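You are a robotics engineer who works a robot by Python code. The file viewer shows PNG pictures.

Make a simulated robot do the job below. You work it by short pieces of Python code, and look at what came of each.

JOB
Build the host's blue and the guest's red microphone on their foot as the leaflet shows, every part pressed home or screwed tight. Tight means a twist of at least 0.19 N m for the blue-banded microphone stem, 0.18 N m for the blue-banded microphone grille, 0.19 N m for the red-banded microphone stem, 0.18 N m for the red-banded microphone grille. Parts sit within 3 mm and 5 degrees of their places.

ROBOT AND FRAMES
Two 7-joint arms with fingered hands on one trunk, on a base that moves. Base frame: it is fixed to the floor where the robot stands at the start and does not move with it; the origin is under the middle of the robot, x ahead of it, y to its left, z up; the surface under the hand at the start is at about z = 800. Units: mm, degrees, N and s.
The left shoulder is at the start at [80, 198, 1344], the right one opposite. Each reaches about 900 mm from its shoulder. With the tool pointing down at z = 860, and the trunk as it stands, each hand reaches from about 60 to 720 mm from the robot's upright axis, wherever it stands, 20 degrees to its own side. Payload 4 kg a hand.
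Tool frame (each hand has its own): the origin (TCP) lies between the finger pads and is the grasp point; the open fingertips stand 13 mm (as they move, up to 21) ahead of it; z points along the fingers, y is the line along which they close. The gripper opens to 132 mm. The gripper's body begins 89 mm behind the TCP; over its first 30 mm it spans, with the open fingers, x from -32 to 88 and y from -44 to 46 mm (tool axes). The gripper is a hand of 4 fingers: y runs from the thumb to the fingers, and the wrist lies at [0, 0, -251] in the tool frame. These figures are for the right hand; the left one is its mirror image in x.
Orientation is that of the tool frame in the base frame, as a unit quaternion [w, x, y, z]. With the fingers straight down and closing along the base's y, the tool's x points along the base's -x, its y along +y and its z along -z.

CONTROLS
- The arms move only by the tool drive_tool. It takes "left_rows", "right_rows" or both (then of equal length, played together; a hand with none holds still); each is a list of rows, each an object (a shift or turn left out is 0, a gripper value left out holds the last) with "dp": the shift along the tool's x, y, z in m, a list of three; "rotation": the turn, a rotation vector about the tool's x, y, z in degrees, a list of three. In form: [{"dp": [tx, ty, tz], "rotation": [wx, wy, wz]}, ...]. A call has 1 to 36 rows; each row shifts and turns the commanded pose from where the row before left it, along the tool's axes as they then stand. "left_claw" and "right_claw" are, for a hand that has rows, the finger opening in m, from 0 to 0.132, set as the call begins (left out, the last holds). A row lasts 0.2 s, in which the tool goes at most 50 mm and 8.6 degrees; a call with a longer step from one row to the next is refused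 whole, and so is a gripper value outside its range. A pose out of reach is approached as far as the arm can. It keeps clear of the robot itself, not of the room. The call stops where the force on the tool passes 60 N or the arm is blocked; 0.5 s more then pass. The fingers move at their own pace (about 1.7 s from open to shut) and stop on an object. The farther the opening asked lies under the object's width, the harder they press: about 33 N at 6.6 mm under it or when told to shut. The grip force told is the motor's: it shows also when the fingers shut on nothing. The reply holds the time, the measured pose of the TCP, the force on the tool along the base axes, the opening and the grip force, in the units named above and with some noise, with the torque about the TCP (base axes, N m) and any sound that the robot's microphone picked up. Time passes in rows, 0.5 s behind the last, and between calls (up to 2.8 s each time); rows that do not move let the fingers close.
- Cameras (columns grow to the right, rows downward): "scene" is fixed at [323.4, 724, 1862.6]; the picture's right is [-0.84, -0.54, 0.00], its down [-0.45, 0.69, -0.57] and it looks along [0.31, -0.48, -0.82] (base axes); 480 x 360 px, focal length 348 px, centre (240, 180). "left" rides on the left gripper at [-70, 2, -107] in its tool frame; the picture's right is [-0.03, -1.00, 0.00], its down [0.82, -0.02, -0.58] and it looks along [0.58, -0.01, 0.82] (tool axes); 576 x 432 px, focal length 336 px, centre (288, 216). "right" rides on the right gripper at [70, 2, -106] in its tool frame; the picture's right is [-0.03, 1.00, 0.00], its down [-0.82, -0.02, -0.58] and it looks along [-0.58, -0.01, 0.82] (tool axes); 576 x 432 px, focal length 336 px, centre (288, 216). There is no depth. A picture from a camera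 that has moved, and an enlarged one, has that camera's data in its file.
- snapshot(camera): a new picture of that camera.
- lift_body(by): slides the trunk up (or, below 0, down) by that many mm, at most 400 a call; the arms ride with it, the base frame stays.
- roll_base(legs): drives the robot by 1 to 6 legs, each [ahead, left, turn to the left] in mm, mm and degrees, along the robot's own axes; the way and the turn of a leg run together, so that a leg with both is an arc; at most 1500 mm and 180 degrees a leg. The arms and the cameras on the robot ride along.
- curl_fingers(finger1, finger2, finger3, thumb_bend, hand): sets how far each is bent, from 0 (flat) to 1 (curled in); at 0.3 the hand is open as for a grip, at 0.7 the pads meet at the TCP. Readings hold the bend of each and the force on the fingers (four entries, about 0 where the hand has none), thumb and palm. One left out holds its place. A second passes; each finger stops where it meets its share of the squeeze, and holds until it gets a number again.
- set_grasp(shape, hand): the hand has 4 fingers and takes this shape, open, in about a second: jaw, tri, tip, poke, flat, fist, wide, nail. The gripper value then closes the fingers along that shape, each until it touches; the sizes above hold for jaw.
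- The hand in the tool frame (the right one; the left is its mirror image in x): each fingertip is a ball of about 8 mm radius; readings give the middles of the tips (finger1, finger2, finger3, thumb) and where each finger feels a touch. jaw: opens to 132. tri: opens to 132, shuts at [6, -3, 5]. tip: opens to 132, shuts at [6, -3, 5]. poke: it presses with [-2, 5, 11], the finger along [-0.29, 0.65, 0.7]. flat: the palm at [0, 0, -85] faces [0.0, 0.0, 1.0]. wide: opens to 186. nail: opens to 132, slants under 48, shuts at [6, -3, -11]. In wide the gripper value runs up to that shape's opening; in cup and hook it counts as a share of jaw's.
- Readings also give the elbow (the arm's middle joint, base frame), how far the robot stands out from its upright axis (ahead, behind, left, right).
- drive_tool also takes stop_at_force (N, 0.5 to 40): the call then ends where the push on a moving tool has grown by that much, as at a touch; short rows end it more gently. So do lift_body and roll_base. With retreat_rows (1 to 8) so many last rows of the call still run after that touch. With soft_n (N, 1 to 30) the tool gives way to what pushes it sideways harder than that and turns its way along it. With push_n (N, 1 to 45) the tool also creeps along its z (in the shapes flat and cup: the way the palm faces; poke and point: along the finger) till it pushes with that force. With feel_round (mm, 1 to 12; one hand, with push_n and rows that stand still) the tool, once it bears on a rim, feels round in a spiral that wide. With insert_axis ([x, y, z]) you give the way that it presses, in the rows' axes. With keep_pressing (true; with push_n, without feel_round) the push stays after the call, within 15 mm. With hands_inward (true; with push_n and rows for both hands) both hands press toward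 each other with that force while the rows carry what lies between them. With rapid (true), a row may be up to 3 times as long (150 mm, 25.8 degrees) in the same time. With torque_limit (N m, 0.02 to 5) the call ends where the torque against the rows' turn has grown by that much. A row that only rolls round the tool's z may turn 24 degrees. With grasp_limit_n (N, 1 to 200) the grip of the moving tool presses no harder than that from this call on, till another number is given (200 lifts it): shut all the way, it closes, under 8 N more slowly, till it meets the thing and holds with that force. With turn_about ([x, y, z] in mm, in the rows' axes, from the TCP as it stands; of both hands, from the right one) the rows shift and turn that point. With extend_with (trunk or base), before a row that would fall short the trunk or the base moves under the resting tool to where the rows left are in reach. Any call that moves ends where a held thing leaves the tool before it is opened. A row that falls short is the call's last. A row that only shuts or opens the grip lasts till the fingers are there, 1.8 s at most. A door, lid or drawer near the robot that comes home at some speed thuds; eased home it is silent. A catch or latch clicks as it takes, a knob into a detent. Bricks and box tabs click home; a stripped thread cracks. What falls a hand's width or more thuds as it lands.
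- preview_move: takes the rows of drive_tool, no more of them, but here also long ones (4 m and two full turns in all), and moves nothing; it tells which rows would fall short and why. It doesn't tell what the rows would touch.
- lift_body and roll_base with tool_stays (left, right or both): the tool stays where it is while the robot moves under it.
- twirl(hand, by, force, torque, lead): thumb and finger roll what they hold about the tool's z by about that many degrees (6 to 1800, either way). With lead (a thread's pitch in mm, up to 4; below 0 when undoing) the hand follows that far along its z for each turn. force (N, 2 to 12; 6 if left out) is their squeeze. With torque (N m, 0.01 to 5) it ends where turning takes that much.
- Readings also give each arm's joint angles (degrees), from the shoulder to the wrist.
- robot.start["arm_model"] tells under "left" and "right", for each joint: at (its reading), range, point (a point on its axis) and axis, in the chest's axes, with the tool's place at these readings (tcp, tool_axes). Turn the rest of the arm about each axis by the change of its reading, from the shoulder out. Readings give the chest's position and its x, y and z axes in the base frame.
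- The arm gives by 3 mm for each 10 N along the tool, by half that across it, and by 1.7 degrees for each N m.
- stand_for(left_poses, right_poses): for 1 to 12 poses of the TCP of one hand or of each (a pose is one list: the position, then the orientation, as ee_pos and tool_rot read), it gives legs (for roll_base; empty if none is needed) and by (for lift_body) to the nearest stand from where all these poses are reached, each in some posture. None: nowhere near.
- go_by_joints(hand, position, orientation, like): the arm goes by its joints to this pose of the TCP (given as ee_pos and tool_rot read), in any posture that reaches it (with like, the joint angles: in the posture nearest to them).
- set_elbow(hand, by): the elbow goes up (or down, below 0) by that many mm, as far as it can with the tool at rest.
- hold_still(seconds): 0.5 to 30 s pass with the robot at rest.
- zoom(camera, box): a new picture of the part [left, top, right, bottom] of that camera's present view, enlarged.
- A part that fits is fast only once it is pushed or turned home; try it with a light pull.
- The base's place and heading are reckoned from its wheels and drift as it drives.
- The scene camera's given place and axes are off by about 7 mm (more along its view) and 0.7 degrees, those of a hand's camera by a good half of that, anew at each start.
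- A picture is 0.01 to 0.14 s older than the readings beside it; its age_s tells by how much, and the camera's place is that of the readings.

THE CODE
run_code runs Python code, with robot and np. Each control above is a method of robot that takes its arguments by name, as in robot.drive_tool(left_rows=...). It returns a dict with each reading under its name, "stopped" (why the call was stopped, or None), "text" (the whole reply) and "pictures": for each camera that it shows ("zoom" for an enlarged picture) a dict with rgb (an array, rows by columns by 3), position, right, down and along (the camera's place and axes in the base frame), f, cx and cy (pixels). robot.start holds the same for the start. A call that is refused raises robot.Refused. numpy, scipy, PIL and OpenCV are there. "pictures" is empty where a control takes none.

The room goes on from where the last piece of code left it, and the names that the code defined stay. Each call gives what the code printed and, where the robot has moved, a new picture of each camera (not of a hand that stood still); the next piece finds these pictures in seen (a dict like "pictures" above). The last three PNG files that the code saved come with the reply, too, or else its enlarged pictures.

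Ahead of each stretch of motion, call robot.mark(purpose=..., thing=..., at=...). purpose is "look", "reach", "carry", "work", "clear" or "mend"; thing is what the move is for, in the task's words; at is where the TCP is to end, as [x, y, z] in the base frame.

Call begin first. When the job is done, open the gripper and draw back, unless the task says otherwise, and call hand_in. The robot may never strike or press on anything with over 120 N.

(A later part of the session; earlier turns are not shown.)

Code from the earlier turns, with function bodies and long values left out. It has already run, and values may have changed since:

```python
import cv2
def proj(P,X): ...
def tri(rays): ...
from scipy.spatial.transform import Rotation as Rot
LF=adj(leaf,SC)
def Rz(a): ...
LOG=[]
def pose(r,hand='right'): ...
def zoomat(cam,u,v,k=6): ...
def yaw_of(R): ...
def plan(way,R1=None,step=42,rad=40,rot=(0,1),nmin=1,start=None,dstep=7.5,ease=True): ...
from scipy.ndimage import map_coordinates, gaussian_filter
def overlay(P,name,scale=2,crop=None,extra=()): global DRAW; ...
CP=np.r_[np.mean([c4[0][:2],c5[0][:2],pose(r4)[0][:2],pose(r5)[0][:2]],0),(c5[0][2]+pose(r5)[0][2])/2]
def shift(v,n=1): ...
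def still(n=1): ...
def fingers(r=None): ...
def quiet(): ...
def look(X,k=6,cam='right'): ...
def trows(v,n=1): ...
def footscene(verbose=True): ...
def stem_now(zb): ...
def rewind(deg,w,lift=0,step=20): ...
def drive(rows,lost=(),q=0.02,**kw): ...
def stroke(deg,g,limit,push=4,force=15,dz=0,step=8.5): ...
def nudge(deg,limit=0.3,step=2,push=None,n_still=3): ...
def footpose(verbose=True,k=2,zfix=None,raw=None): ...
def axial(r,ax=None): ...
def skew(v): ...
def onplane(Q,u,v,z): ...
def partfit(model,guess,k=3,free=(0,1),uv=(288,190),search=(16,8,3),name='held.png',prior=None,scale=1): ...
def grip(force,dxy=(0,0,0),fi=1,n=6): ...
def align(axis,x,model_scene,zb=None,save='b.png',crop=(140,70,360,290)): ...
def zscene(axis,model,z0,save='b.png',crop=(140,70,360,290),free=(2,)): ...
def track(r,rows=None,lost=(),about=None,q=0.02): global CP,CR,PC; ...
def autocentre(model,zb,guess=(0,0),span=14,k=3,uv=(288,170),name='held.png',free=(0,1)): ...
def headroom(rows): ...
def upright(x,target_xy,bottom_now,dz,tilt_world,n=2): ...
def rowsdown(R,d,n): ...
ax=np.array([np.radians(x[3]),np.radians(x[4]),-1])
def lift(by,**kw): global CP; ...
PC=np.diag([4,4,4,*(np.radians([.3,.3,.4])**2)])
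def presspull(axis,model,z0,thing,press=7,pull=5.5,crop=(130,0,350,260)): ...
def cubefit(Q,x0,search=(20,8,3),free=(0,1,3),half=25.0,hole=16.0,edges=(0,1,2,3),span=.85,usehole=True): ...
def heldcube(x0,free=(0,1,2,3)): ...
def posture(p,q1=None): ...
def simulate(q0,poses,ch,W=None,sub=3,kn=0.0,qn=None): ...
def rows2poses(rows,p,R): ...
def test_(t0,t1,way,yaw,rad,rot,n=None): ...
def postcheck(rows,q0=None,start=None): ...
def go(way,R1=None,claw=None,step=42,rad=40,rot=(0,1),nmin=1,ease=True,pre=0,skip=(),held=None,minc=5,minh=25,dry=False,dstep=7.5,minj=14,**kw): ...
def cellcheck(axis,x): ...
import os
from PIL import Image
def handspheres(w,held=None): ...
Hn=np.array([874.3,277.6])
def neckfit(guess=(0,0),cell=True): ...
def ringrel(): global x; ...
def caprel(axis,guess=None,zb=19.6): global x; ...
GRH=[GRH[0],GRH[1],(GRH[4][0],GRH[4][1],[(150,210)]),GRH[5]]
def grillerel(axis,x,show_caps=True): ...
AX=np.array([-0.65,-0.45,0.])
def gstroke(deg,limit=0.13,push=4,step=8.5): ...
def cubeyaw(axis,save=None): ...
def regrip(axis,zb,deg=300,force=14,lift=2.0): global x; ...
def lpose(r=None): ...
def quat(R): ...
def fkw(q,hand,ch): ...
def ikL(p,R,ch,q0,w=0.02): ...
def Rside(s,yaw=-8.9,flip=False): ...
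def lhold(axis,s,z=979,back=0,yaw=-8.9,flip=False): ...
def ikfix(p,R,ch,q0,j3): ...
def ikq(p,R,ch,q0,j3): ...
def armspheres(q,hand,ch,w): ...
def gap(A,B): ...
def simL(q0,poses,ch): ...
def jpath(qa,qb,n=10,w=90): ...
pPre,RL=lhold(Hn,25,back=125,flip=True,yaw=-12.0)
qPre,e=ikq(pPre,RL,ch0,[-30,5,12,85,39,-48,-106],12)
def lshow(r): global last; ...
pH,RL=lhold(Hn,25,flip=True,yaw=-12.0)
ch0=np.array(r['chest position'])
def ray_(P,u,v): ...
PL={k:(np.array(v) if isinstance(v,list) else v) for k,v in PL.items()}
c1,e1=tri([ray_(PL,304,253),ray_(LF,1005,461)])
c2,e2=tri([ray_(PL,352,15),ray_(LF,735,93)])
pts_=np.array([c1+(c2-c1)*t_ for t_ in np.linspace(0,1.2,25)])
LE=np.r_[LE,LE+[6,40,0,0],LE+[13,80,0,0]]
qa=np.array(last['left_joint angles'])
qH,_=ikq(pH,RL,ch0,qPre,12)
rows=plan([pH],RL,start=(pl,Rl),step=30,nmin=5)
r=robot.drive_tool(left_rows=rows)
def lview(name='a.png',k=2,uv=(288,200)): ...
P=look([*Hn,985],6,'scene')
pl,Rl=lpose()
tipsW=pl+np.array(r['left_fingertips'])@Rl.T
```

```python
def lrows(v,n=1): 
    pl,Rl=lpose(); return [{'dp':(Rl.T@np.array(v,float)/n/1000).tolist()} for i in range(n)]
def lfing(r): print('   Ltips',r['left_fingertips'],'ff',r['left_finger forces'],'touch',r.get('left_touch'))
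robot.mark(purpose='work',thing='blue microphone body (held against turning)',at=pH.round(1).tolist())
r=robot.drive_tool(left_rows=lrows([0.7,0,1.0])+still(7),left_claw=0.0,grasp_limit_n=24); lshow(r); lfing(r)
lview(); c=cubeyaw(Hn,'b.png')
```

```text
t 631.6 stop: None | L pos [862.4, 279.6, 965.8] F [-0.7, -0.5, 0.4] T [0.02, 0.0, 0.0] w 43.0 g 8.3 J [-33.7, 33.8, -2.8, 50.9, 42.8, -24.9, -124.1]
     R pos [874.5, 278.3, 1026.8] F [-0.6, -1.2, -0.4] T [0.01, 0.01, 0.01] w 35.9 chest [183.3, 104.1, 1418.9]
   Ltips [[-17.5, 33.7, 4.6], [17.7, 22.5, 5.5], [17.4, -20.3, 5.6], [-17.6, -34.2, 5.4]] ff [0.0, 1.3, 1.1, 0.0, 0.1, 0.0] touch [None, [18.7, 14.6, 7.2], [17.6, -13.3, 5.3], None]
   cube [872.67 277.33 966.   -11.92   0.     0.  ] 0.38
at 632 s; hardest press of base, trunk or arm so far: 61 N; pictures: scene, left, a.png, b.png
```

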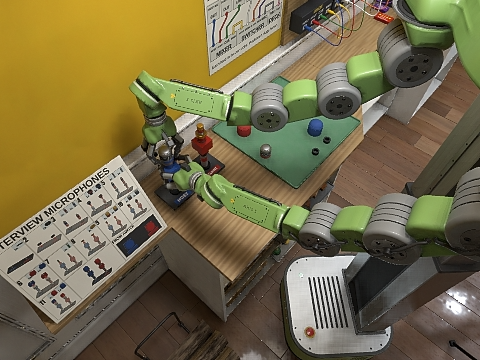

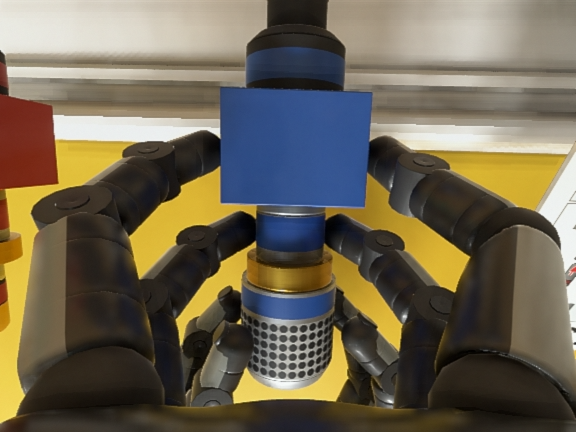

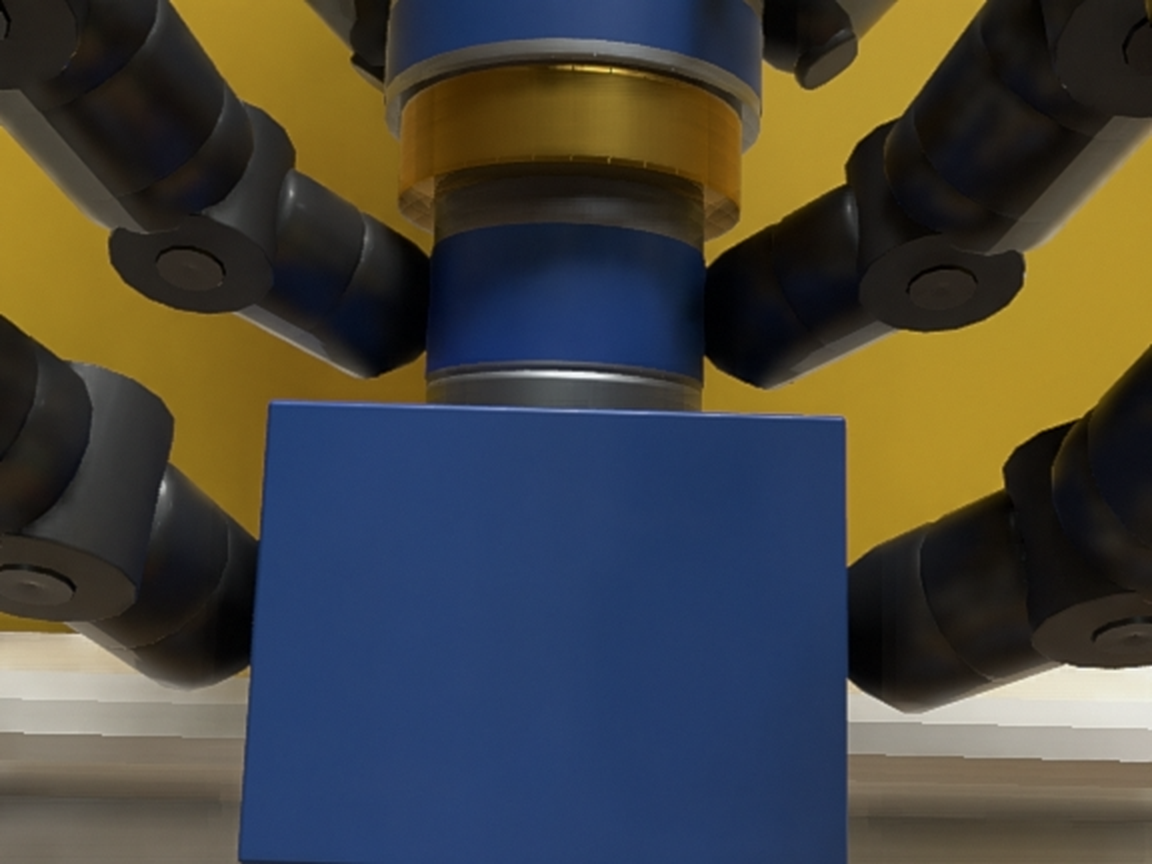

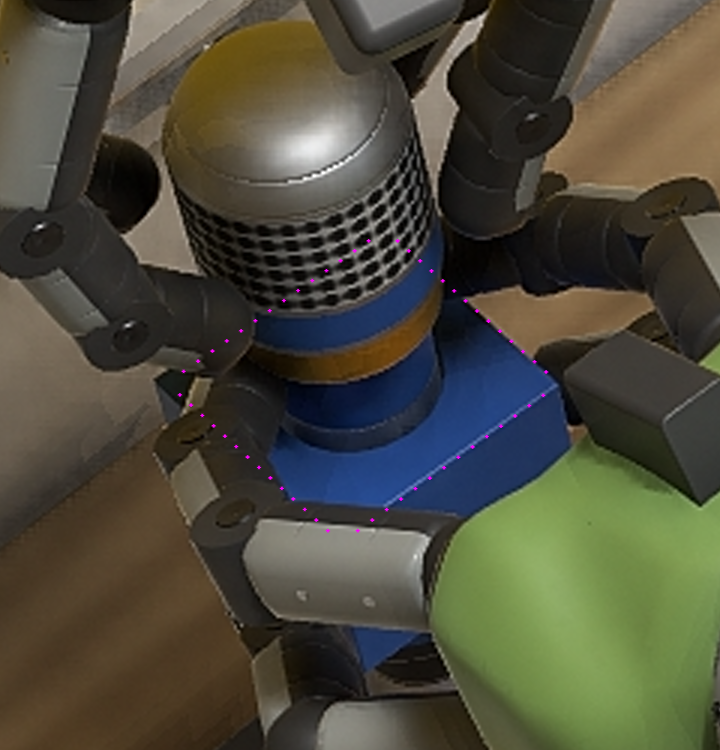

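```python
PC[:3,:3]+=np.eye(3)*0.5
x=partfit(GRH,[-0.5,-1,CP[2]-1002.2],k=2,uv=(288,200),free=(0,1,2),search=(5,3,2),scale=1)
rr=trows([np.clip((x[0]-AX[0])*0.7,-1,1),np.clip((x[1]-AX[1])*0.7,-1.2,1.2),0])+still(6)
r=robot.drive_tool(left_rows=still(7),right_rows=rr,right_claw=0.0,grasp_limit_n=24); lshow(r); track(r,rr); lfing(r); fingers()
lview(); c=cubeyaw(Hn)
```

```text
part in tool [-0.32 -1.13 25.09  0.    0.  ] 0.15
t 634.1 stop: None | L pos [863.3, 279.7, 965.6] F [0.3, 0.2, -0.2] T [0.01, 0.03, -0.07] w 40.1 g 24.3 J [-33.7, 33.9, -2.8, 50.9, 42.9, -25.0, -124.2]
     R pos [874.6, 277.1, 1024.7] F [0.6, -0.3, -1.8] T [-0.01, 0.0, 0.07] w 22.3 chest [182.7, 103.8, 1417.4]
   cmd [ 874.4  277.1 1026.6] yaw -23.5 tilt [-0.11  0.02] innov [ 0.4  0.1 -3.6] [ 0.23 -0.05  0.12]
   Ltips [[-17.6, 30.3, 5.4], [17.9, 20.4, 3.9], [17.9, -18.7, 4.9], [-17.7, -30.6, 3.8]] ff [21.2, 21.2, 20.9, 0.0, 21.2, 0.0] touch [[-18.2, 25.9, 5.6], [19.4, 14.9, 4.6], [18.0, -14.4, 4.7], [-17.9, -26.2, 4.7]]
   tips [[18.2, 17.2, 4.5], [-17.6, 15.5, 3.9], [-18.3, -17.8, 4.4], [19.4, -16.5, 4.4]] ff [22.8, 21.6, 22.3, 0.1, 20.2, 0.0] touch [[15.0, 14.7, 4.3], [-15.0, 12.7, 3.7], [-14.7, -14.0, 5.4], [15.8, -13.7, 4.4]]
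   cube [872.16 276.83 966.   -12.57   0.     0.  ] 0.35
at 634 s; hardest press of base, trunk or arm so far: 61 N; pictures: scene, right, held.png, a.png
```

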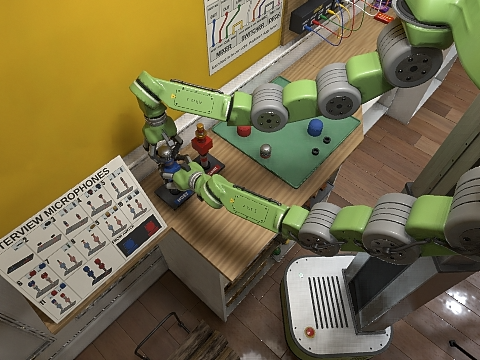

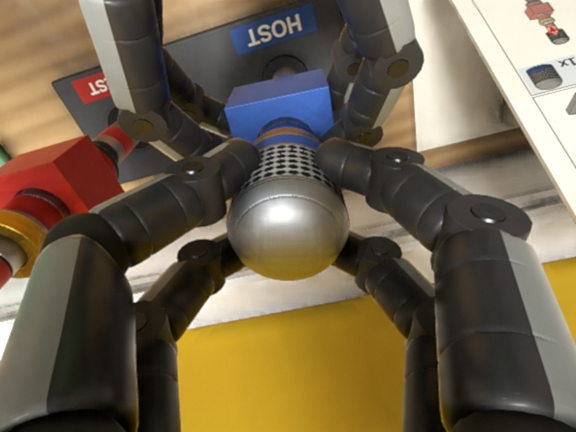

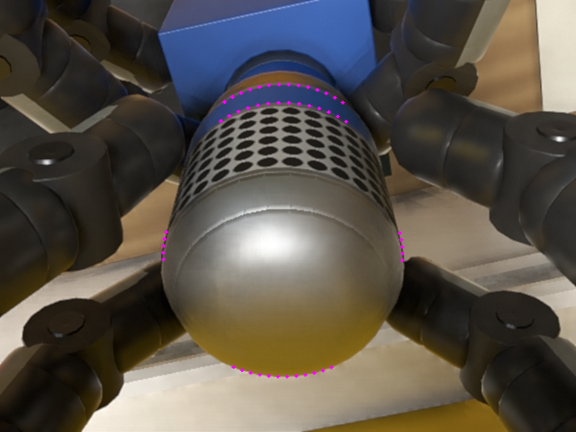

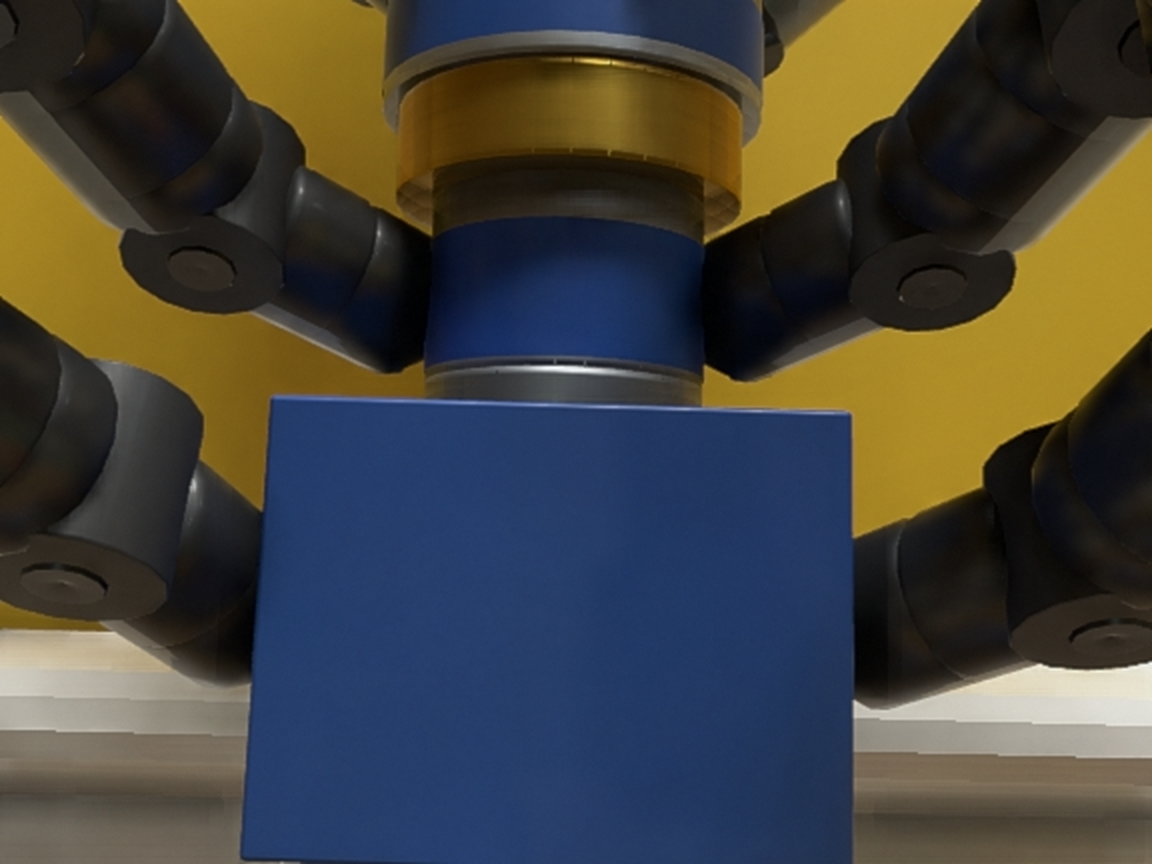

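```python
def lyaw(deg,n=3):
    pl,Rl=lpose(); c=pl+Rl@np.array([18,0,4.5]); rows=[]; p,R=pl,Rl
    for i in range(1,n+1):
        Ri=Rz(deg*i/n); pn=c+Ri@(pl-c); Rn=Ri@Rl
        rows.append({'dp':(R.T@(pn-p)/1000).tolist(),'rotation':np.degrees(Rot.from_matrix(R.T@Rn).as_rotvec()).tolist()}); p,R=pn,Rn
    return rows
def ltorque(r):
    pl,Rl=lpose(r); F=np.array(r.get('left_mean force',r['left_ft_force'])); return r['left_wrist_torque'][2]-np.cross(Rl@np.array([18,0,4.5])/1000,F)[2]
robot.mark(purpose='work',thing='blue-banded grille',at=CP.round(1).tolist())
rr=[{'rotation':[0,0,1.0]}]*3+still(3)
r=robot.drive_tool(left_rows=lyaw(3.3)+still(3),right_rows=rr); lshow(r); track(r,rr); lfing(r); fingers()
print('axial R',round(axial(r),3),'L',round(ltorque(r),3))
lview(); c=cubeyaw(Hn); raw=zoomat('right',288,140,4); A2=raw['rgb']; Image.fromarray(A2).save('b.png')
```

```text
t 635.4 stop: None | L pos [864.2, 278.1, 964.3] F [1.1, -1.3, 0.0] T [0.07, 0.03, -0.2] w 40.5 g 24.0 J [-35.1, 32.1, -0.9, 51.3, 32.6, -22.6, -113.8]
     R pos [874.4, 277.0, 1024.9] F [3.8, -1.0, -4.3] T [0.0, -0.01, 0.22] w 22.2 chest [185.8, 104.9, 1416.5]
   cmd [ 874.4  277.1 1026.6] yaw -26.5 tilt [-0.13  0.01] innov [-1.   0.2  0.9] [-0.05  0.28  0.07]
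   Ltips [[-17.6, 30.3, 5.4], [17.9, 20.4, 3.9], [17.9, -18.7, 4.9], [-17.7, -30.6, 3.8]] ff [21.4, 23.2, 22.4, 0.1, 21.0, 0.0] touch [[-18.6, 27.3, 4.6], [18.3, 14.8, 4.3], [17.7, -13.6, 3.9], [-17.6, -24.8, 3.8]]
   tips [[18.2, 17.2, 4.5], [-17.6, 15.5, 3.9], [-18.3, -17.8, 4.4], [19.4, -16.5, 4.4]] ff [24.6, 22.0, 25.0, 0.0, 19.5, 0.0] touch [[14.6, 14.1, 5.1], [-15.5, 13.1, 3.4], [-15.6, -14.3, 4.8], [14.7, -13.2, 4.3]]
axial R 0.218 L -0.191
   cube [872.85 276.66 966.    -9.91   0.     0.  ] 0.4
at 635 s; hardest press of base, trunk or arm so far: 61 N; pictures: scene, a.png, b.png
```

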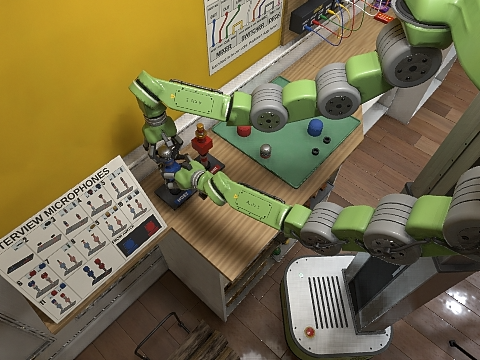

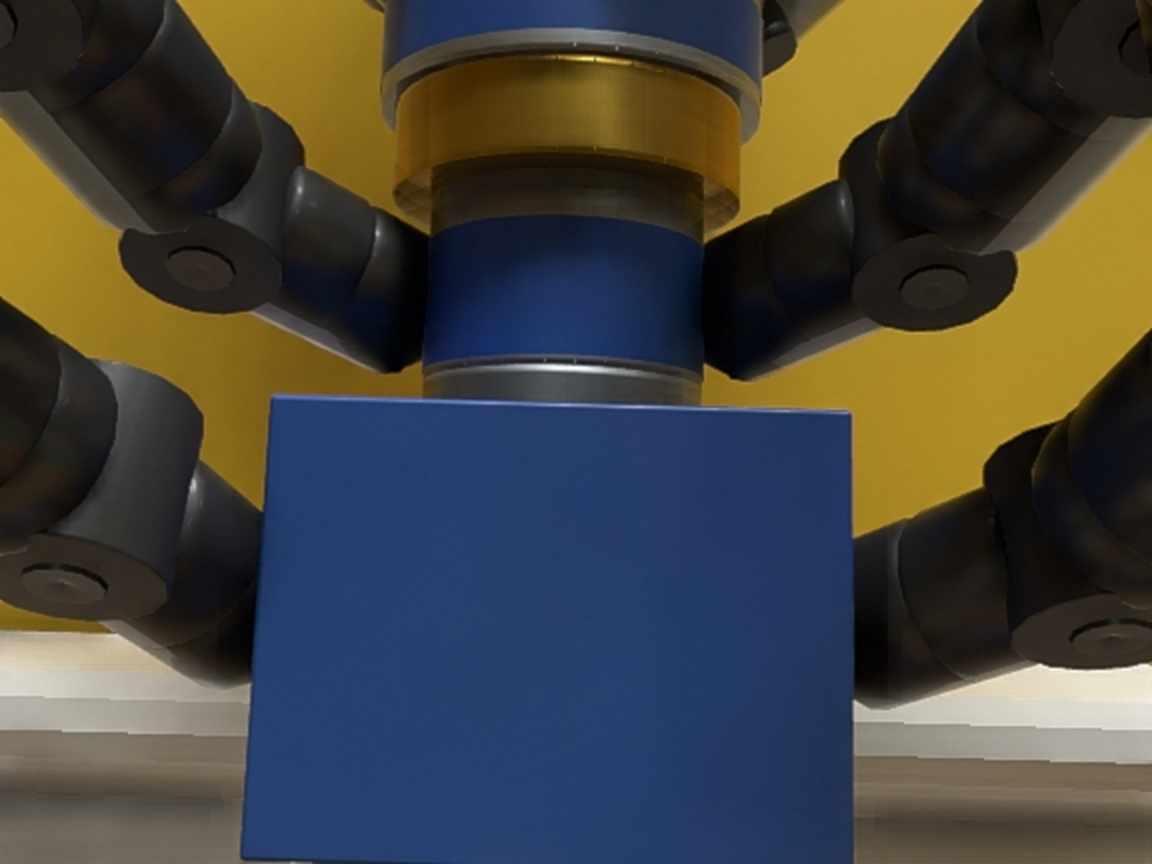

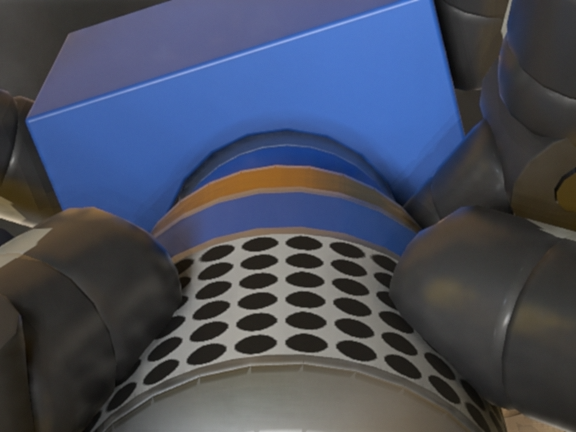

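```python
sh=shift([0.8,-0.2,-3.2],3)
rr=[{'dp':s_['dp'],'rotation':[0,0,0.9]} for s_ in sh]+still(3)
r=robot.drive_tool(left_rows=lyaw(0.6)+still(3),right_rows=rr); lshow(r); track(r,rr)
print('axial R',round(axial(r),3),'L',round(ltorque(r),3), r.get('right_mean force'))
r=robot.hold_still(seconds=0.5); lshow(r); print('axial R',round(axial(r),3),'L',round(ltorque(r),3))
lview(); c=cubeyaw(Hn); raw=zoomat('right',288,140,4); A3=raw['rgb']; Image.fromarray(np.hstack([A2,A3])).save('b.png')
```

```text
t 637.1 stop: None | L pos [863.9, 278.2, 964.5] F [3.4, -1.7, -0.6] T [0.06, 0.09, -0.19] w 40.5 g 24.0 J [-35.2, 32.4, -0.7, 50.7, 30.8, -22.7, -112.0]
     R pos [874.9, 277.4, 1024.6] F [-2.2, -2.0, 2.8] T [0.04, 0.0, 0.24] w 22.2 chest [183.2, 104.4, 1415.7]
   cmd [ 875.2  276.9 1023.4] yaw -29.2 tilt [-0.13 -0.  ] innov [ 0.3  1.  -0.5] [-0.33  0.04 -0.13]
axial R 0.242 L -0.181 [-1.92, -0.85, 2.72]
t 637.6 stop: None | L pos [863.9, 278.2, 964.5] F [4.0, -0.4, -0.7] T [-0.01, 0.05, -0.22] w 40.5 g 23.8 J [-35.2, 32.4, -0.7, 50.7, 30.8, -22.7, -111.9]
     R pos [874.9, 277.3, 1024.6] F [-2.8, 0.2, 2.6] T [0.03, 0.03, 0.23] w 22.2 chest [183.2, 104.4, 1415.7]
axial R 0.232 L -0.218
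   cube [872.8  276.91 966.    -9.02   0.     0.  ] 0.32
at 638 s; hardest press of base, trunk or arm so far: 61 N; pictures: scene, a.png, b.png
```

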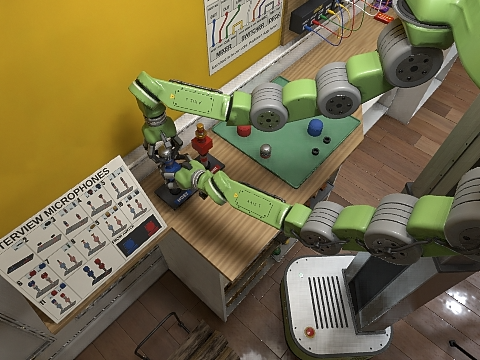

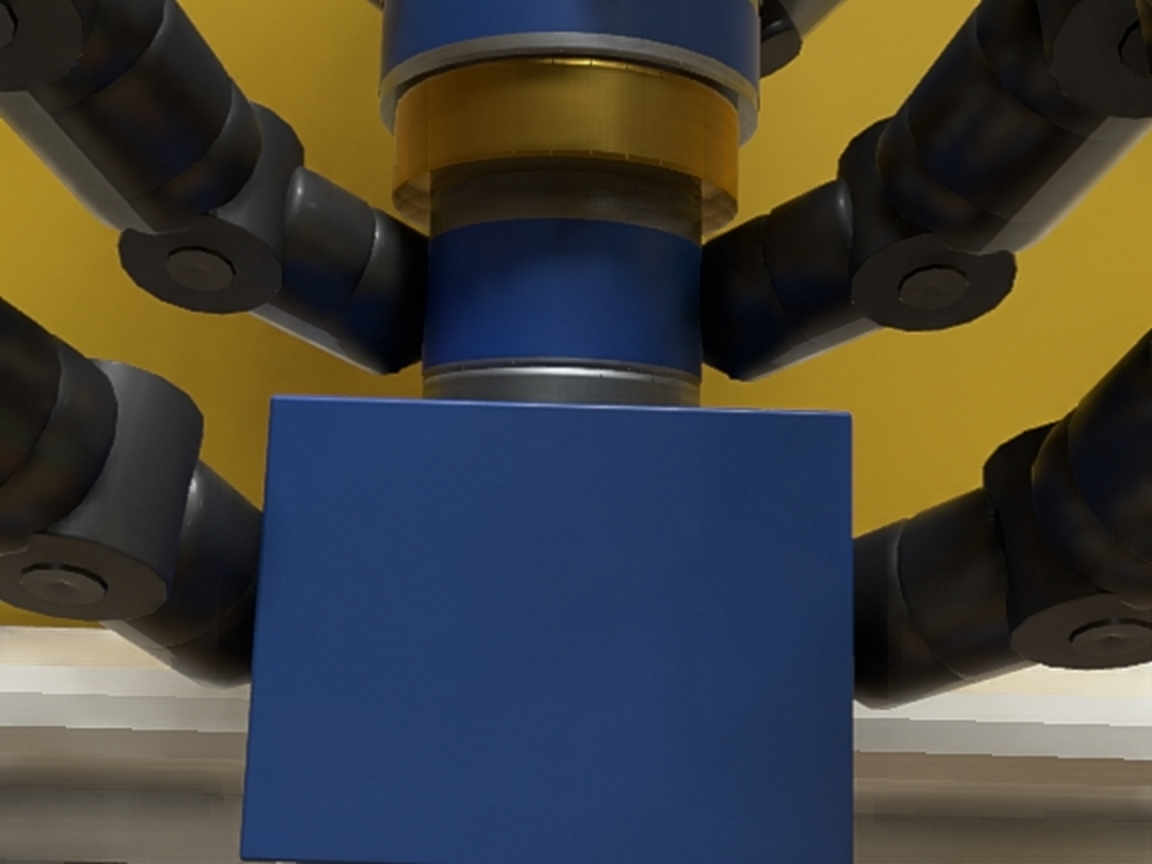

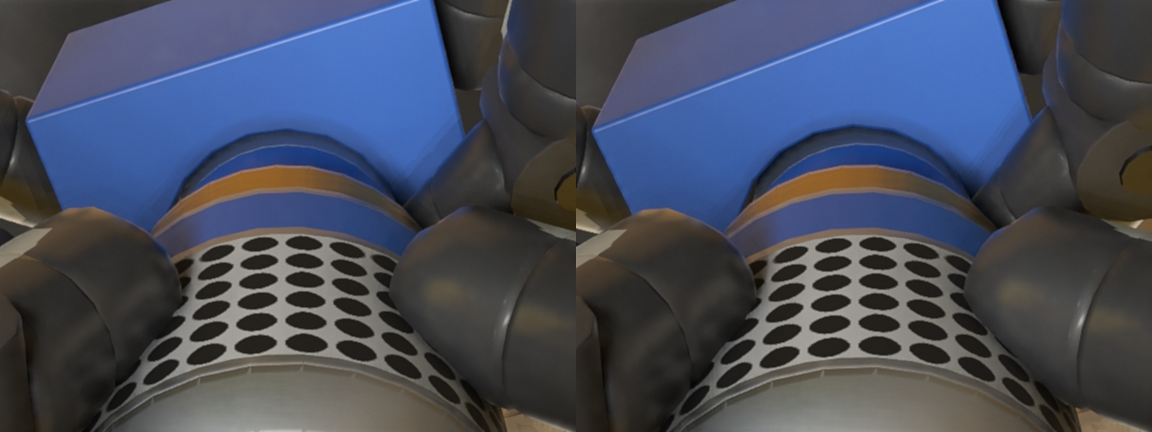

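```python
r=nudge(4,limit=0.12,step=1.4); print('L',round(ltorque(r),3)); lfing(r)
r=robot.hold_still(seconds=0.5); lshow(r); print('axial R',round(axial(r),3),'L',round(ltorque(r),3))
lview(); c=cubeyaw(Hn); raw=zoomat('right',288,140,4); A4=raw['rgb']
Image.fromarray(np.vstack([cv2.resize(A[110:250,150:430],None,fx=3,fy=3,interpolation=cv2.INTER_CUBIC) for A in(A2,A3,A4)])).save('b.png')
```

```text
t 639.7 stop: None | pos [874.9, 277.2, 1024.6] q [-0.003, 0.279, 0.96, -0.002] F [-2.5, -0.8, 3.3] T [-0.03, -0.03, 0.21] w 22.3 g 23.9
   cmd [ 875.2  277.  1023.4] yaw -33.2 tilt [-0.15 -0.  ] innov [ 0.3  0.5 -0.8] [-0.03  0.35  0.16]
   AXIAL 0.212
L -0.201
   Ltips [[-17.6, 30.3, 5.4], [17.9, 20.4, 3.9], [17.9, -18.7, 4.9], [-17.7, -30.6, 3.8]] ff [21.3, 21.5, 22.2, 0.0, 21.2, 0.0] touch [[-17.4, 25.5, 4.8], [17.7, 14.9, 3.6], [17.8, -14.6, 3.8], [-18.1, -26.2, 3.3]]
t 640.2 stop: None | L pos [864.0, 278.1, 964.5] F [3.8, -1.1, -0.6] T [0.01, 0.08, -0.16] w 39.7 g 23.8 J [-35.2, 32.5, -0.7, 50.6, 30.8, -22.7, -112.0]
     R pos [874.9, 277.2, 1024.6] F [-2.7, -1.7, 3.6] T [0.02, -0.02, 0.25] w 22.3 chest [183.3, 104.3, 1415.7]
axial R 0.252 L -0.149
   cube [872.74 276.97 966.    -8.1    0.     0.  ] 0.46
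at 640 s; hardest press of base, trunk or arm so far: 61 N; pictures: scene, right, a.png, b.png
```

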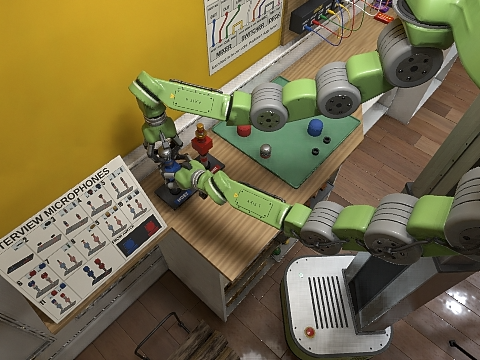

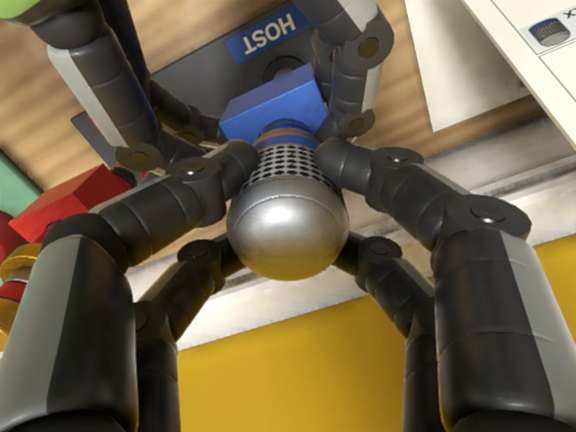

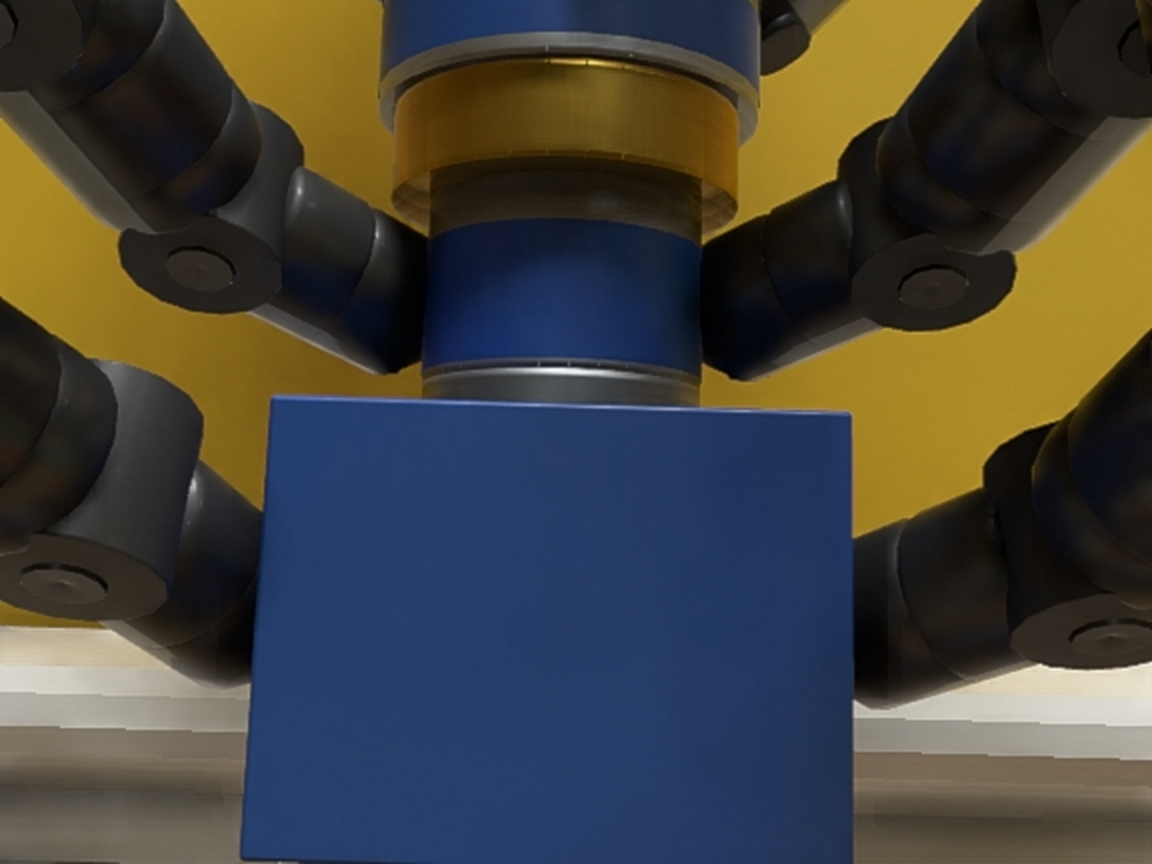

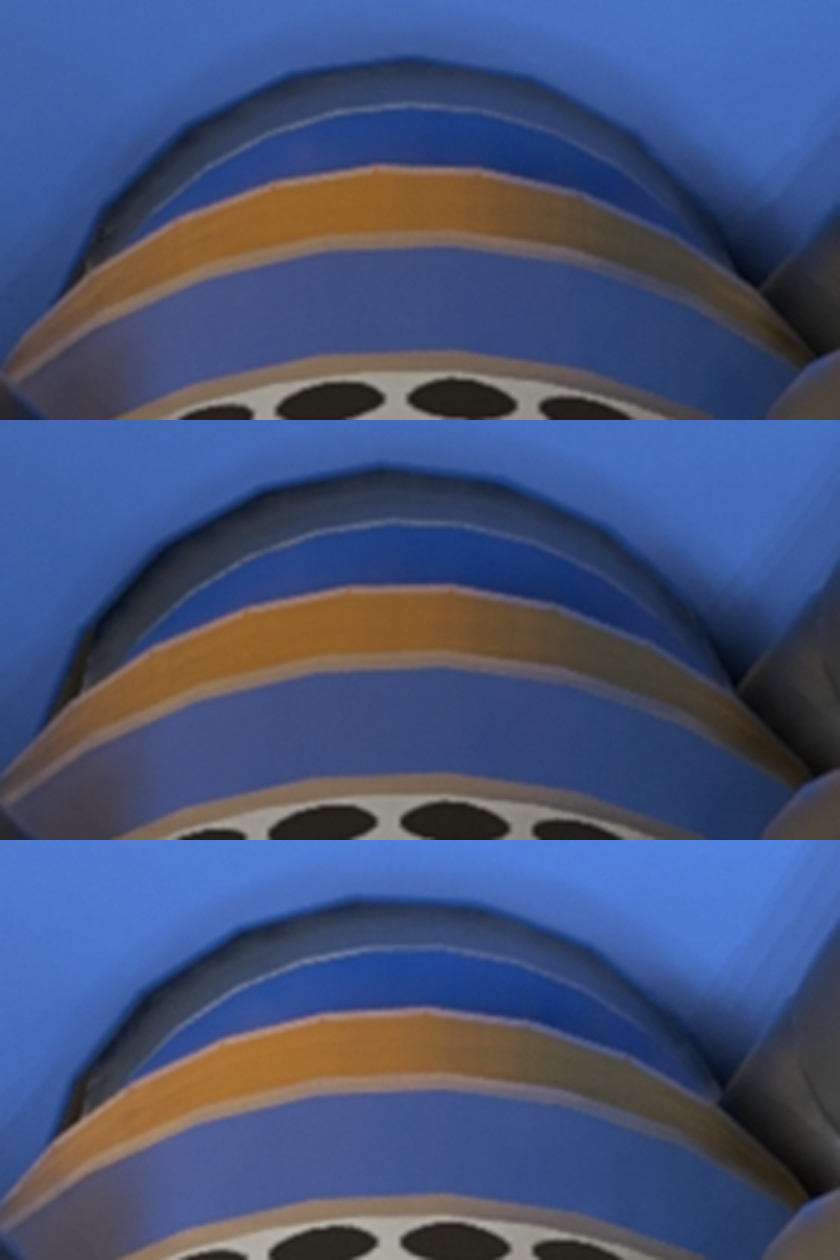

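```python
import matplotlib; matplotlib.use('Agg'); import matplotlib.pyplot as plt
fig,ax=plt.subplots(3,1,figsize=(11,9))
for i,A in enumerate((A2,A3,A4)):
    g=A[...,0].astype(float); xs=np.arange(215,350); ys=[]
    for u in xs:
        c=144.5+((u-283+i*3)/65.)**2*18; lo=int(c-7); seg=gaussian_filter(g[lo:lo+13,u-1:u+2].mean(1),0.6)
        d=-np.gradient(seg); j=np.clip(d.argmax(),1,11); ys.append(lo+j+0.5*(d[j-1]-d[j+1])/(d[j-1]-2*d[j]+d[j+1]))
    ys=np.array(ys); pf=np.polyfit(xs-285,ys,4); ax[i].plot(xs,gaussian_filter(ys-np.polyval(pf,xs-285),1.2)); ax[i].grid(); ax[i].set_title('centre %.1f'%(285-pf[3]/2/pf[2]))
plt.savefig('a.png',dpi=90)
print(sorted(os.listdir('pics'))[-25:])
```

```text
Traceback (most recent call last):
  File "code201", line 1, in <module>
    import matplotlib; matplotlib.use('Agg'); import matplotlib.pyplot as plt
    ^^^^^^^^^^^^^^^^^
ModuleNotFoundError: No module named 'matplotlib'
at 640 s; hardest press of base, trunk or arm so far: 61 N; pictures: none, as the robot has not moved
```

```python
img=np.full((900,1100,3),255,np.uint8)
for i,A in enumerate((A2,A3,A4)):
    g=A[...,0].astype(float); xs=np.arange(220,345); ys=[]
    for u in xs:
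        c=144.5+((u-286+i*2)/65.)**2*17; lo=int(c-6); seg=gaussian_filter(g[lo:lo+13,u-1:u+2].mean(1),0.6)
        d=-np.gradient(seg); j=np.clip(d.argmax(),1,11); ys.append(lo+j+0.5*(d[j-1]-d[j+1])/(d[j-1]-2*d[j]+d[j+1]))
    ys=np.array(ys); pf=np.polyfit(xs-285,ys,4); res=gaussian_filter(ys-np.polyval(pf,xs-285),1.2); cx=285-pf[3]/2/pf[2]
    cv2.polylines(img,[np.c_[(xs-220)*8.5,150+300*i+res*300].astype(np.int32)],False,(0,0,0),2)
    best=max(((abs(np.sum(res*np.exp(2j*np.pi*(xs-285)/T))),T) for T in np.arange(14,45,.25)))
    print(i,'centre',round(cx,1),'period',best[1],'phase px',[round(np.angle(np.sum(-res*np.exp(2j*np.pi*(xs-285)/T)))/2/np.pi*T,1) for T in(best[1],23.5)])
Image.fromarray(img).save('a.png')
print(sorted(os.listdir('pics'))[-25:])
```

```text
0 centre 287.3 period 23.25 phase px [np.float64(1.6), np.float64(1.6)]
1 centre 286.1 period 23.75 phase px [np.float64(-5.3), np.float64(-5.3)]
2 centre 286.6 period 25.75 phase px [np.float64(11.8), np.float64(10.2)]
['976_left.png', '976_right.json', '976_right.png', '976_scene.json', '976_scene.png', '977_right.json', '977_right.png', '978_right.json', '978_right.png', '979_right.json', '979_right.png', '992_left.json', '992_left.png', '992_right.json', '992_right.png', '992_scene.json', '992_scene.png', '993_scene.json', '993_scene.png', '997_left.json', '997_left.png', '997_right.json', '997_right.png', '997_scene.json', '997_scene.png']
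at 640 s; hardest press of base, trunk or arm so far: 61 N; pictures: a.png
```

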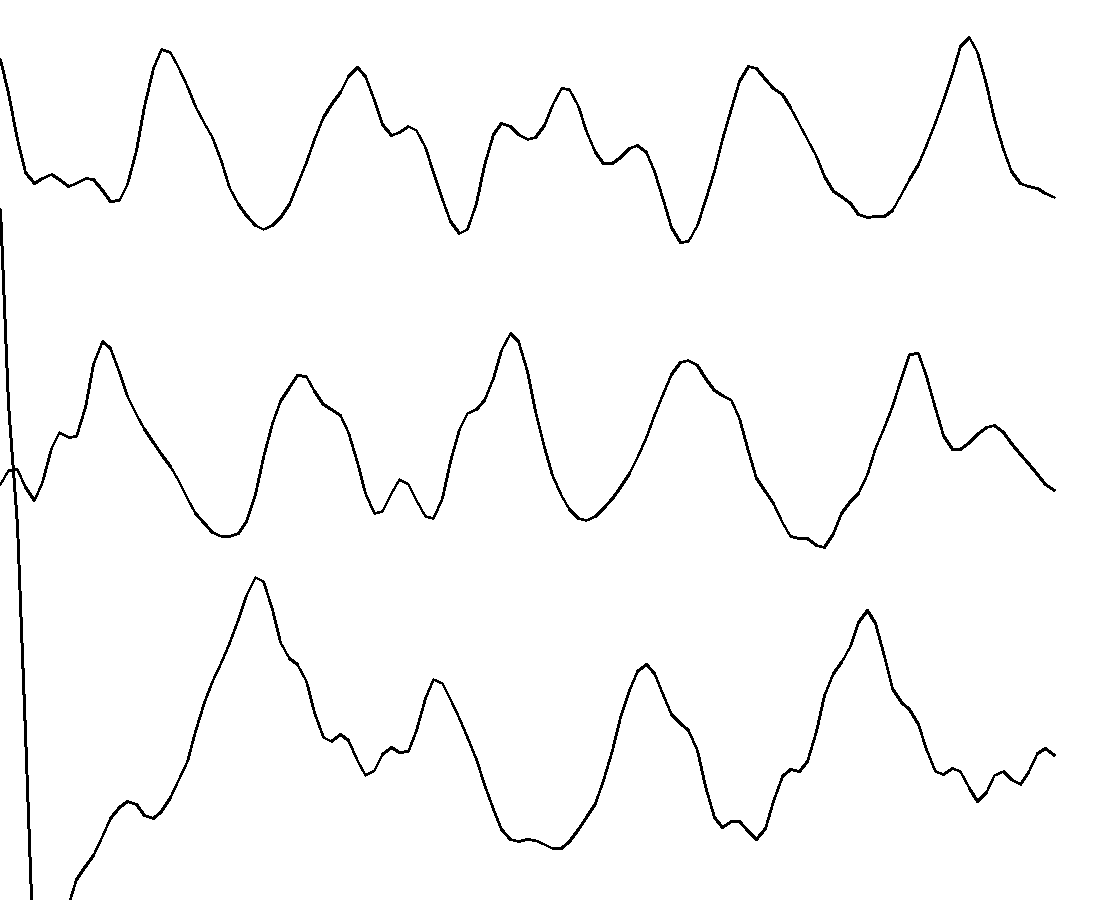

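```python
ims=[]
for uv in((258,280),(322,282)):
    raw=zoomat('left',*uv,6); im=raw['rgb'][::-1,::-1]; ims.append(np.clip(255*(im/255.)**0.6,0,255).astype(np.uint8))
Image.fromarray(np.hstack(ims[::-1])).resize((1728,648),Image.LANCZOS).save('a.png')
fs=sorted([f for f in os.listdir('pics') if f.endswith('left.png')],key=lambda s:int(s.split('_')[0])); print(fs[-14:])
for l in LOG[-32:]:
    print(l['t'],l['right_wrist_torque'][2],l['left_wrist_torque'][2],l['right_grasp_force'],round(yaw_of(pose(l)[1]),1))
```

```text
['976_left.png', '992_left.png', '997_left.png', '1001_left.png', '1005_left.png', '1008_left.png', '1012_left.png', '1013_left.png', '1018_left.png', '1023_left.png', '1029_left.png', '1035_left.png', '1042_left.png', '1049_left.png']
552.4 0.01 -0.02 0.1 124.8
553.5 0.0 0.01 0.1 124.7
556.2 0.0 0.03 14.1 124.7
561.2 0.02 0.0 13.9 -155.3
565.0 0.0 -0.03 12.2 -155.3
572.5 -0.03 -0.02 14.3 -85.5
573.4 0.03 -0.02 0.0 -85.5
577.8 -0.02 0.01 0.0 -145.2
579.2 0.02 0.01 9.7 -145.2
579.7 0.01 -0.01 9.7 -145.2
587.4 0.05 -0.01 14.1 -85.4
588.4 -0.01 0.01 0.0 -85.2
592.2 0.01 -0.01 0.1 -145.0
593.6 0.05 0.01 10.2 -145.0
601.3 0.04 0.03 14.0 -85.1
602.2 0.0 0.02 0.0 -85.1
606.0 -0.01 -0.01 0.0 -144.8
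608.4 0.05 -0.02 10.6 -145.0
614.7 -0.07 0.0 14.3 -14.6
615.8 -0.06 0.03 20.4 -14.6
617.9 0.08 -0.01 20.1 -19.1
619.6 0.05 0.02 19.8 -23.4
625.0 0.0 0.02 0.0 -23.5
627.1 0.0 -0.01 0.1 -23.5
629.6 0.0 -0.02 0.0 -23.5
631.6 0.01 0.0 0.2 -23.5
634.1 0.07 -0.07 23.7 -23.4
635.4 0.22 -0.2 24.2 -25.8
637.1 0.24 -0.19 23.7 -28.6
637.6 0.23 -0.22 24.2 -28.6
639.7 0.21 -0.21 23.9 -32.4
640.2 0.25 -0.16 24.1 -32.4
at 640 s; hardest press of base, trunk or arm so far: 61 N; pictures: a.png
```

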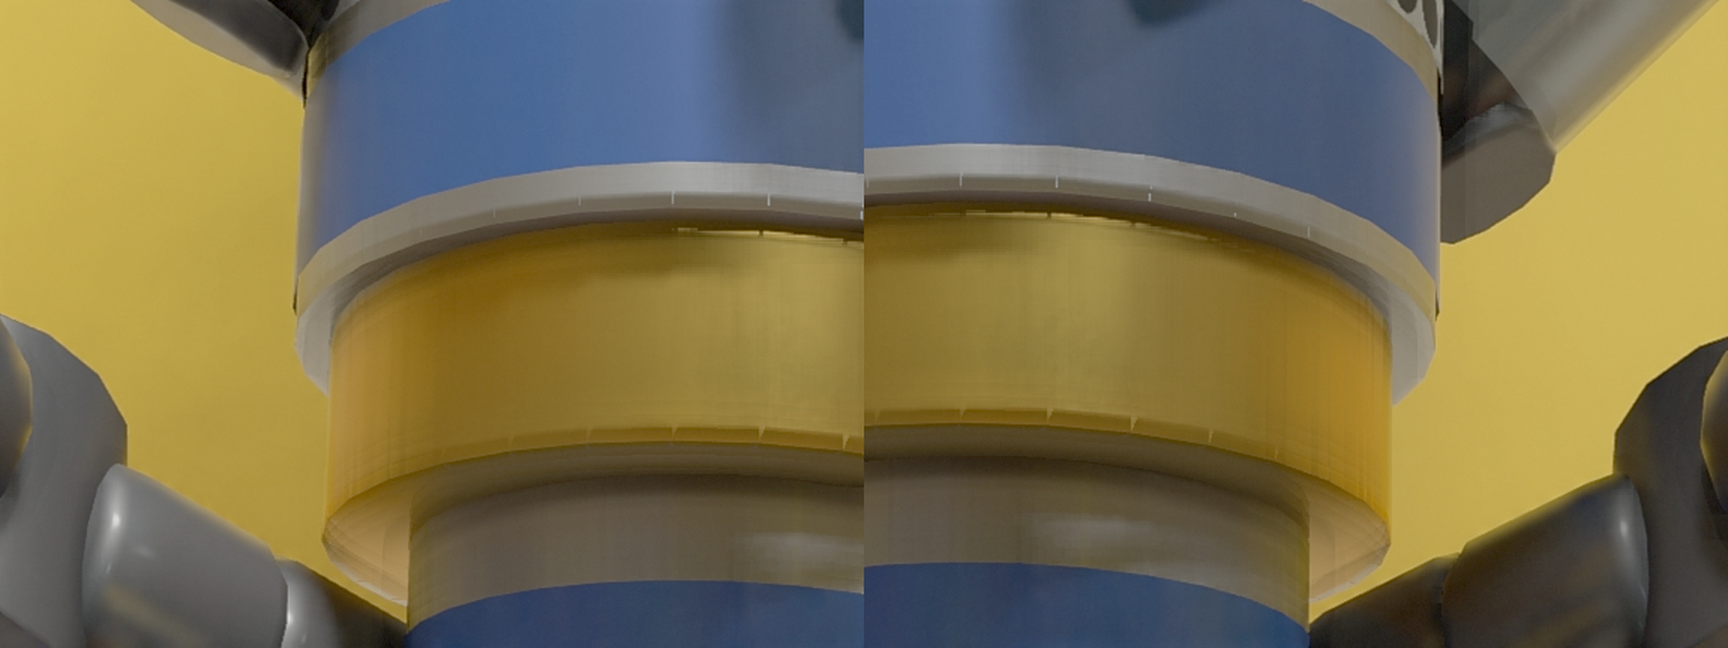

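```python
for i,l in enumerate(LOG):
    if l['t']<500 and (abs(l['right_wrist_torque'][2])>0.11 or 'torque' in (l['stopped'] or '')):
        print(i,l['t'],l['right_wrist_torque'],l['right_ft_force'],l['right_grasp_force'],round(yaw_of(pose(l)[1]),1),(l['stopped'] or '')[:50])
a=np.array(Image.open('pics/1008_left.png')); print(a.shape)
Image.fromarray(a[120:200,240:340][::-1,::-1]).resize((1000,800),Image.BICUBIC).save('b.png')
```

```text
47 144.9 [0.03, 0.08, 0.06] [0.2, -0.1, 1.2] 20.1 84.7 stopped in row 15 (right hand): the torque grew by
48 149.4 [0.04, 0.04, 0.27] [-1.6, 1.0, 2.1] 20.4 80.2 
49 152.8 [0.05, 0.01, 0.25] [-1.5, 0.1, 2.5] 20.2 80.2 
50 156.0 [0.01, 0.0, 0.29] [-1.5, 0.6, 2.3] 20.0 78.6 
75 250.2 [-0.04, 0.0, 0.02] [-1.2, -0.3, 1.2] 20.1 -82.6 stopped in row 20 (right hand): the torque grew by
76 255.3 [0.0, 0.01, 0.24] [0.1, -4.4, 0.2] 19.9 -89.4 
77 259.1 [-0.05, 0.05, 0.19] [-2.1, -4.3, 0.8] 19.6 -91.1 
78 262.5 [-0.02, 0.03, 0.15] [-1.6, -6.6, 1.3] 19.7 -94.0 
79 268.0 [-0.04, 0.03, 0.14] [-2.0, -5.3, 0.7] 32.2 -94.1 
80 270.0 [-0.04, 0.02, 0.29] [-1.7, -5.3, -0.1] 32.1 -96.0 
(432, 576, 3)
at 640 s; hardest press of base, trunk or arm so far: 61 N; pictures: b.png
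```

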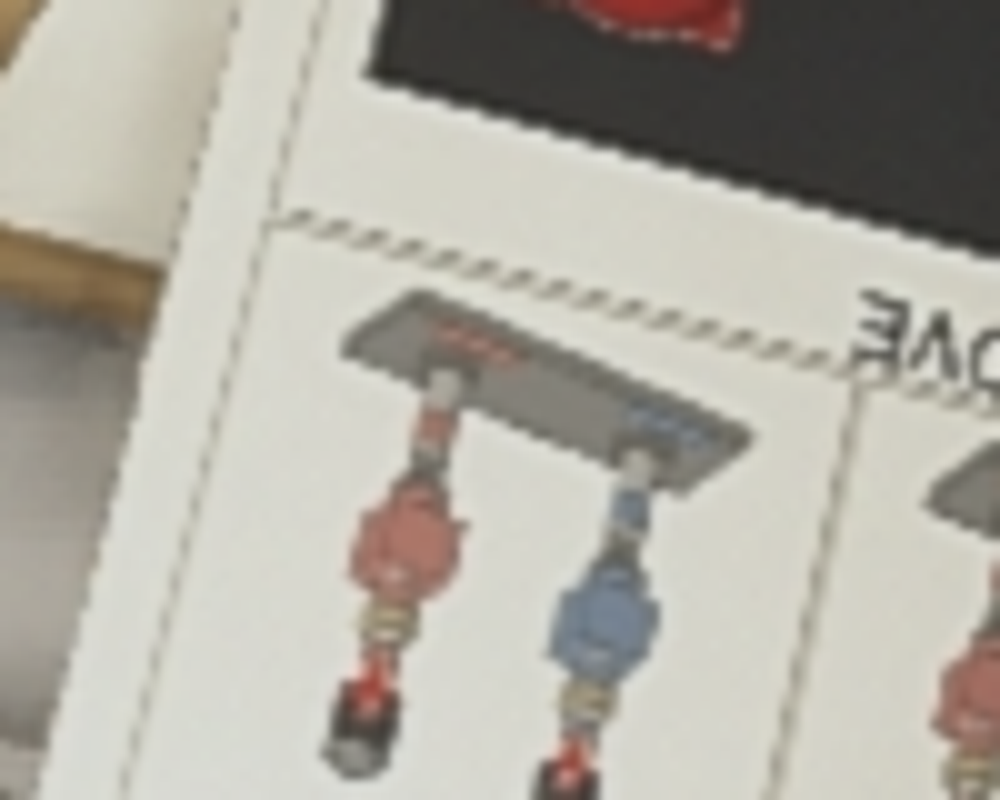

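```python
r=robot.drive_tool(left_rows=still(2),left_claw=0.0,grasp_limit_n=32); lshow(r)
r=nudge(12,limit=0.08,step=2); print('L',round(ltorque(r),3)); lfing(r)
r=robot.hold_still(seconds=0.5); lshow(r); print('axial R',round(axial(r),3),'L',round(ltorque(r),3))
lview(); c=cubeyaw(Hn); raw=zoomat('right',288,140,4); A5=raw['rgb']
Image.fromarray(np.vstack([cv2.resize(A[110:250,150:430],None,fx=3,fy=3,interpolation=cv2.INTER_CUBIC) for A in(A4,A5)])).save('b.png')
```

```text
t 641.1 stop: None | L pos [864.3, 278.2, 964.5] F [4.1, -1.0, 0.1] T [0.02, 0.1, -0.18] w 39.8 g 32.2 J [-35.2, 32.5, -0.8, 50.6, 30.7, -22.7, -111.9]
     R pos [874.8, 277.2, 1024.5] F [-2.6, -1.7, 3.2] T [-0.05, 0.03, 0.26] w 22.3 chest [183.4, 104.2, 1415.7]
t 642.4 stop: stopped in row 3 (right hand): the torque grew by the amount asked; the commanded pose is now the measured one | pos [874.7, 277.1, 1024.5] q [-0.002, 0.317, 0.948, -0.001] F [-1.8, -0.9, 1.7] T [0.0, -0.01, 0.14] w 22.4 g 23.7
   cmd [ 875.2  277.3 1023.5] yaw -37.4 tilt [-0.28 -0.03] innov [-0.2  0.3  0.1] [-0.    0.14  7.79]
   AXIAL 0.142
L -0.077
   Ltips [[-18.0, 31.3, 3.9], [17.9, 18.8, 3.8], [17.9, -18.7, 4.9], [-17.7, -30.6, 3.8]] ff [30.6, 26.7, 28.2, 0.1, 31.0, 0.0] touch [[-17.6, 26.7, 3.5], [17.1, 15.6, 3.1], [18.2, -13.5, 3.9], [-18.5, -25.5, 3.8]]
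t 642.9 stop: None | L pos [864.9, 279.4, 965.3] F [2.8, 0.3, -0.3] T [0.03, 0.18, -0.1] w 39.9 g 32.7 J [-35.2, 32.8, -0.7, 50.3, 30.5, -23.3, -111.4]
     R pos [874.6, 277.1, 1024.5] F [-0.8, -1.7, 1.1] T [0.0, -0.01, 0.18] w 22.4 chest [183.4, 104.6, 1415.7]
axial R 0.181 L -0.103
   cube [873.02 276.75 966.    -7.98   0.     0.  ] 0.44
at 643 s; hardest press of base, trunk or arm so far: 61 N; pictures: scene, right, a.png, b.png
```

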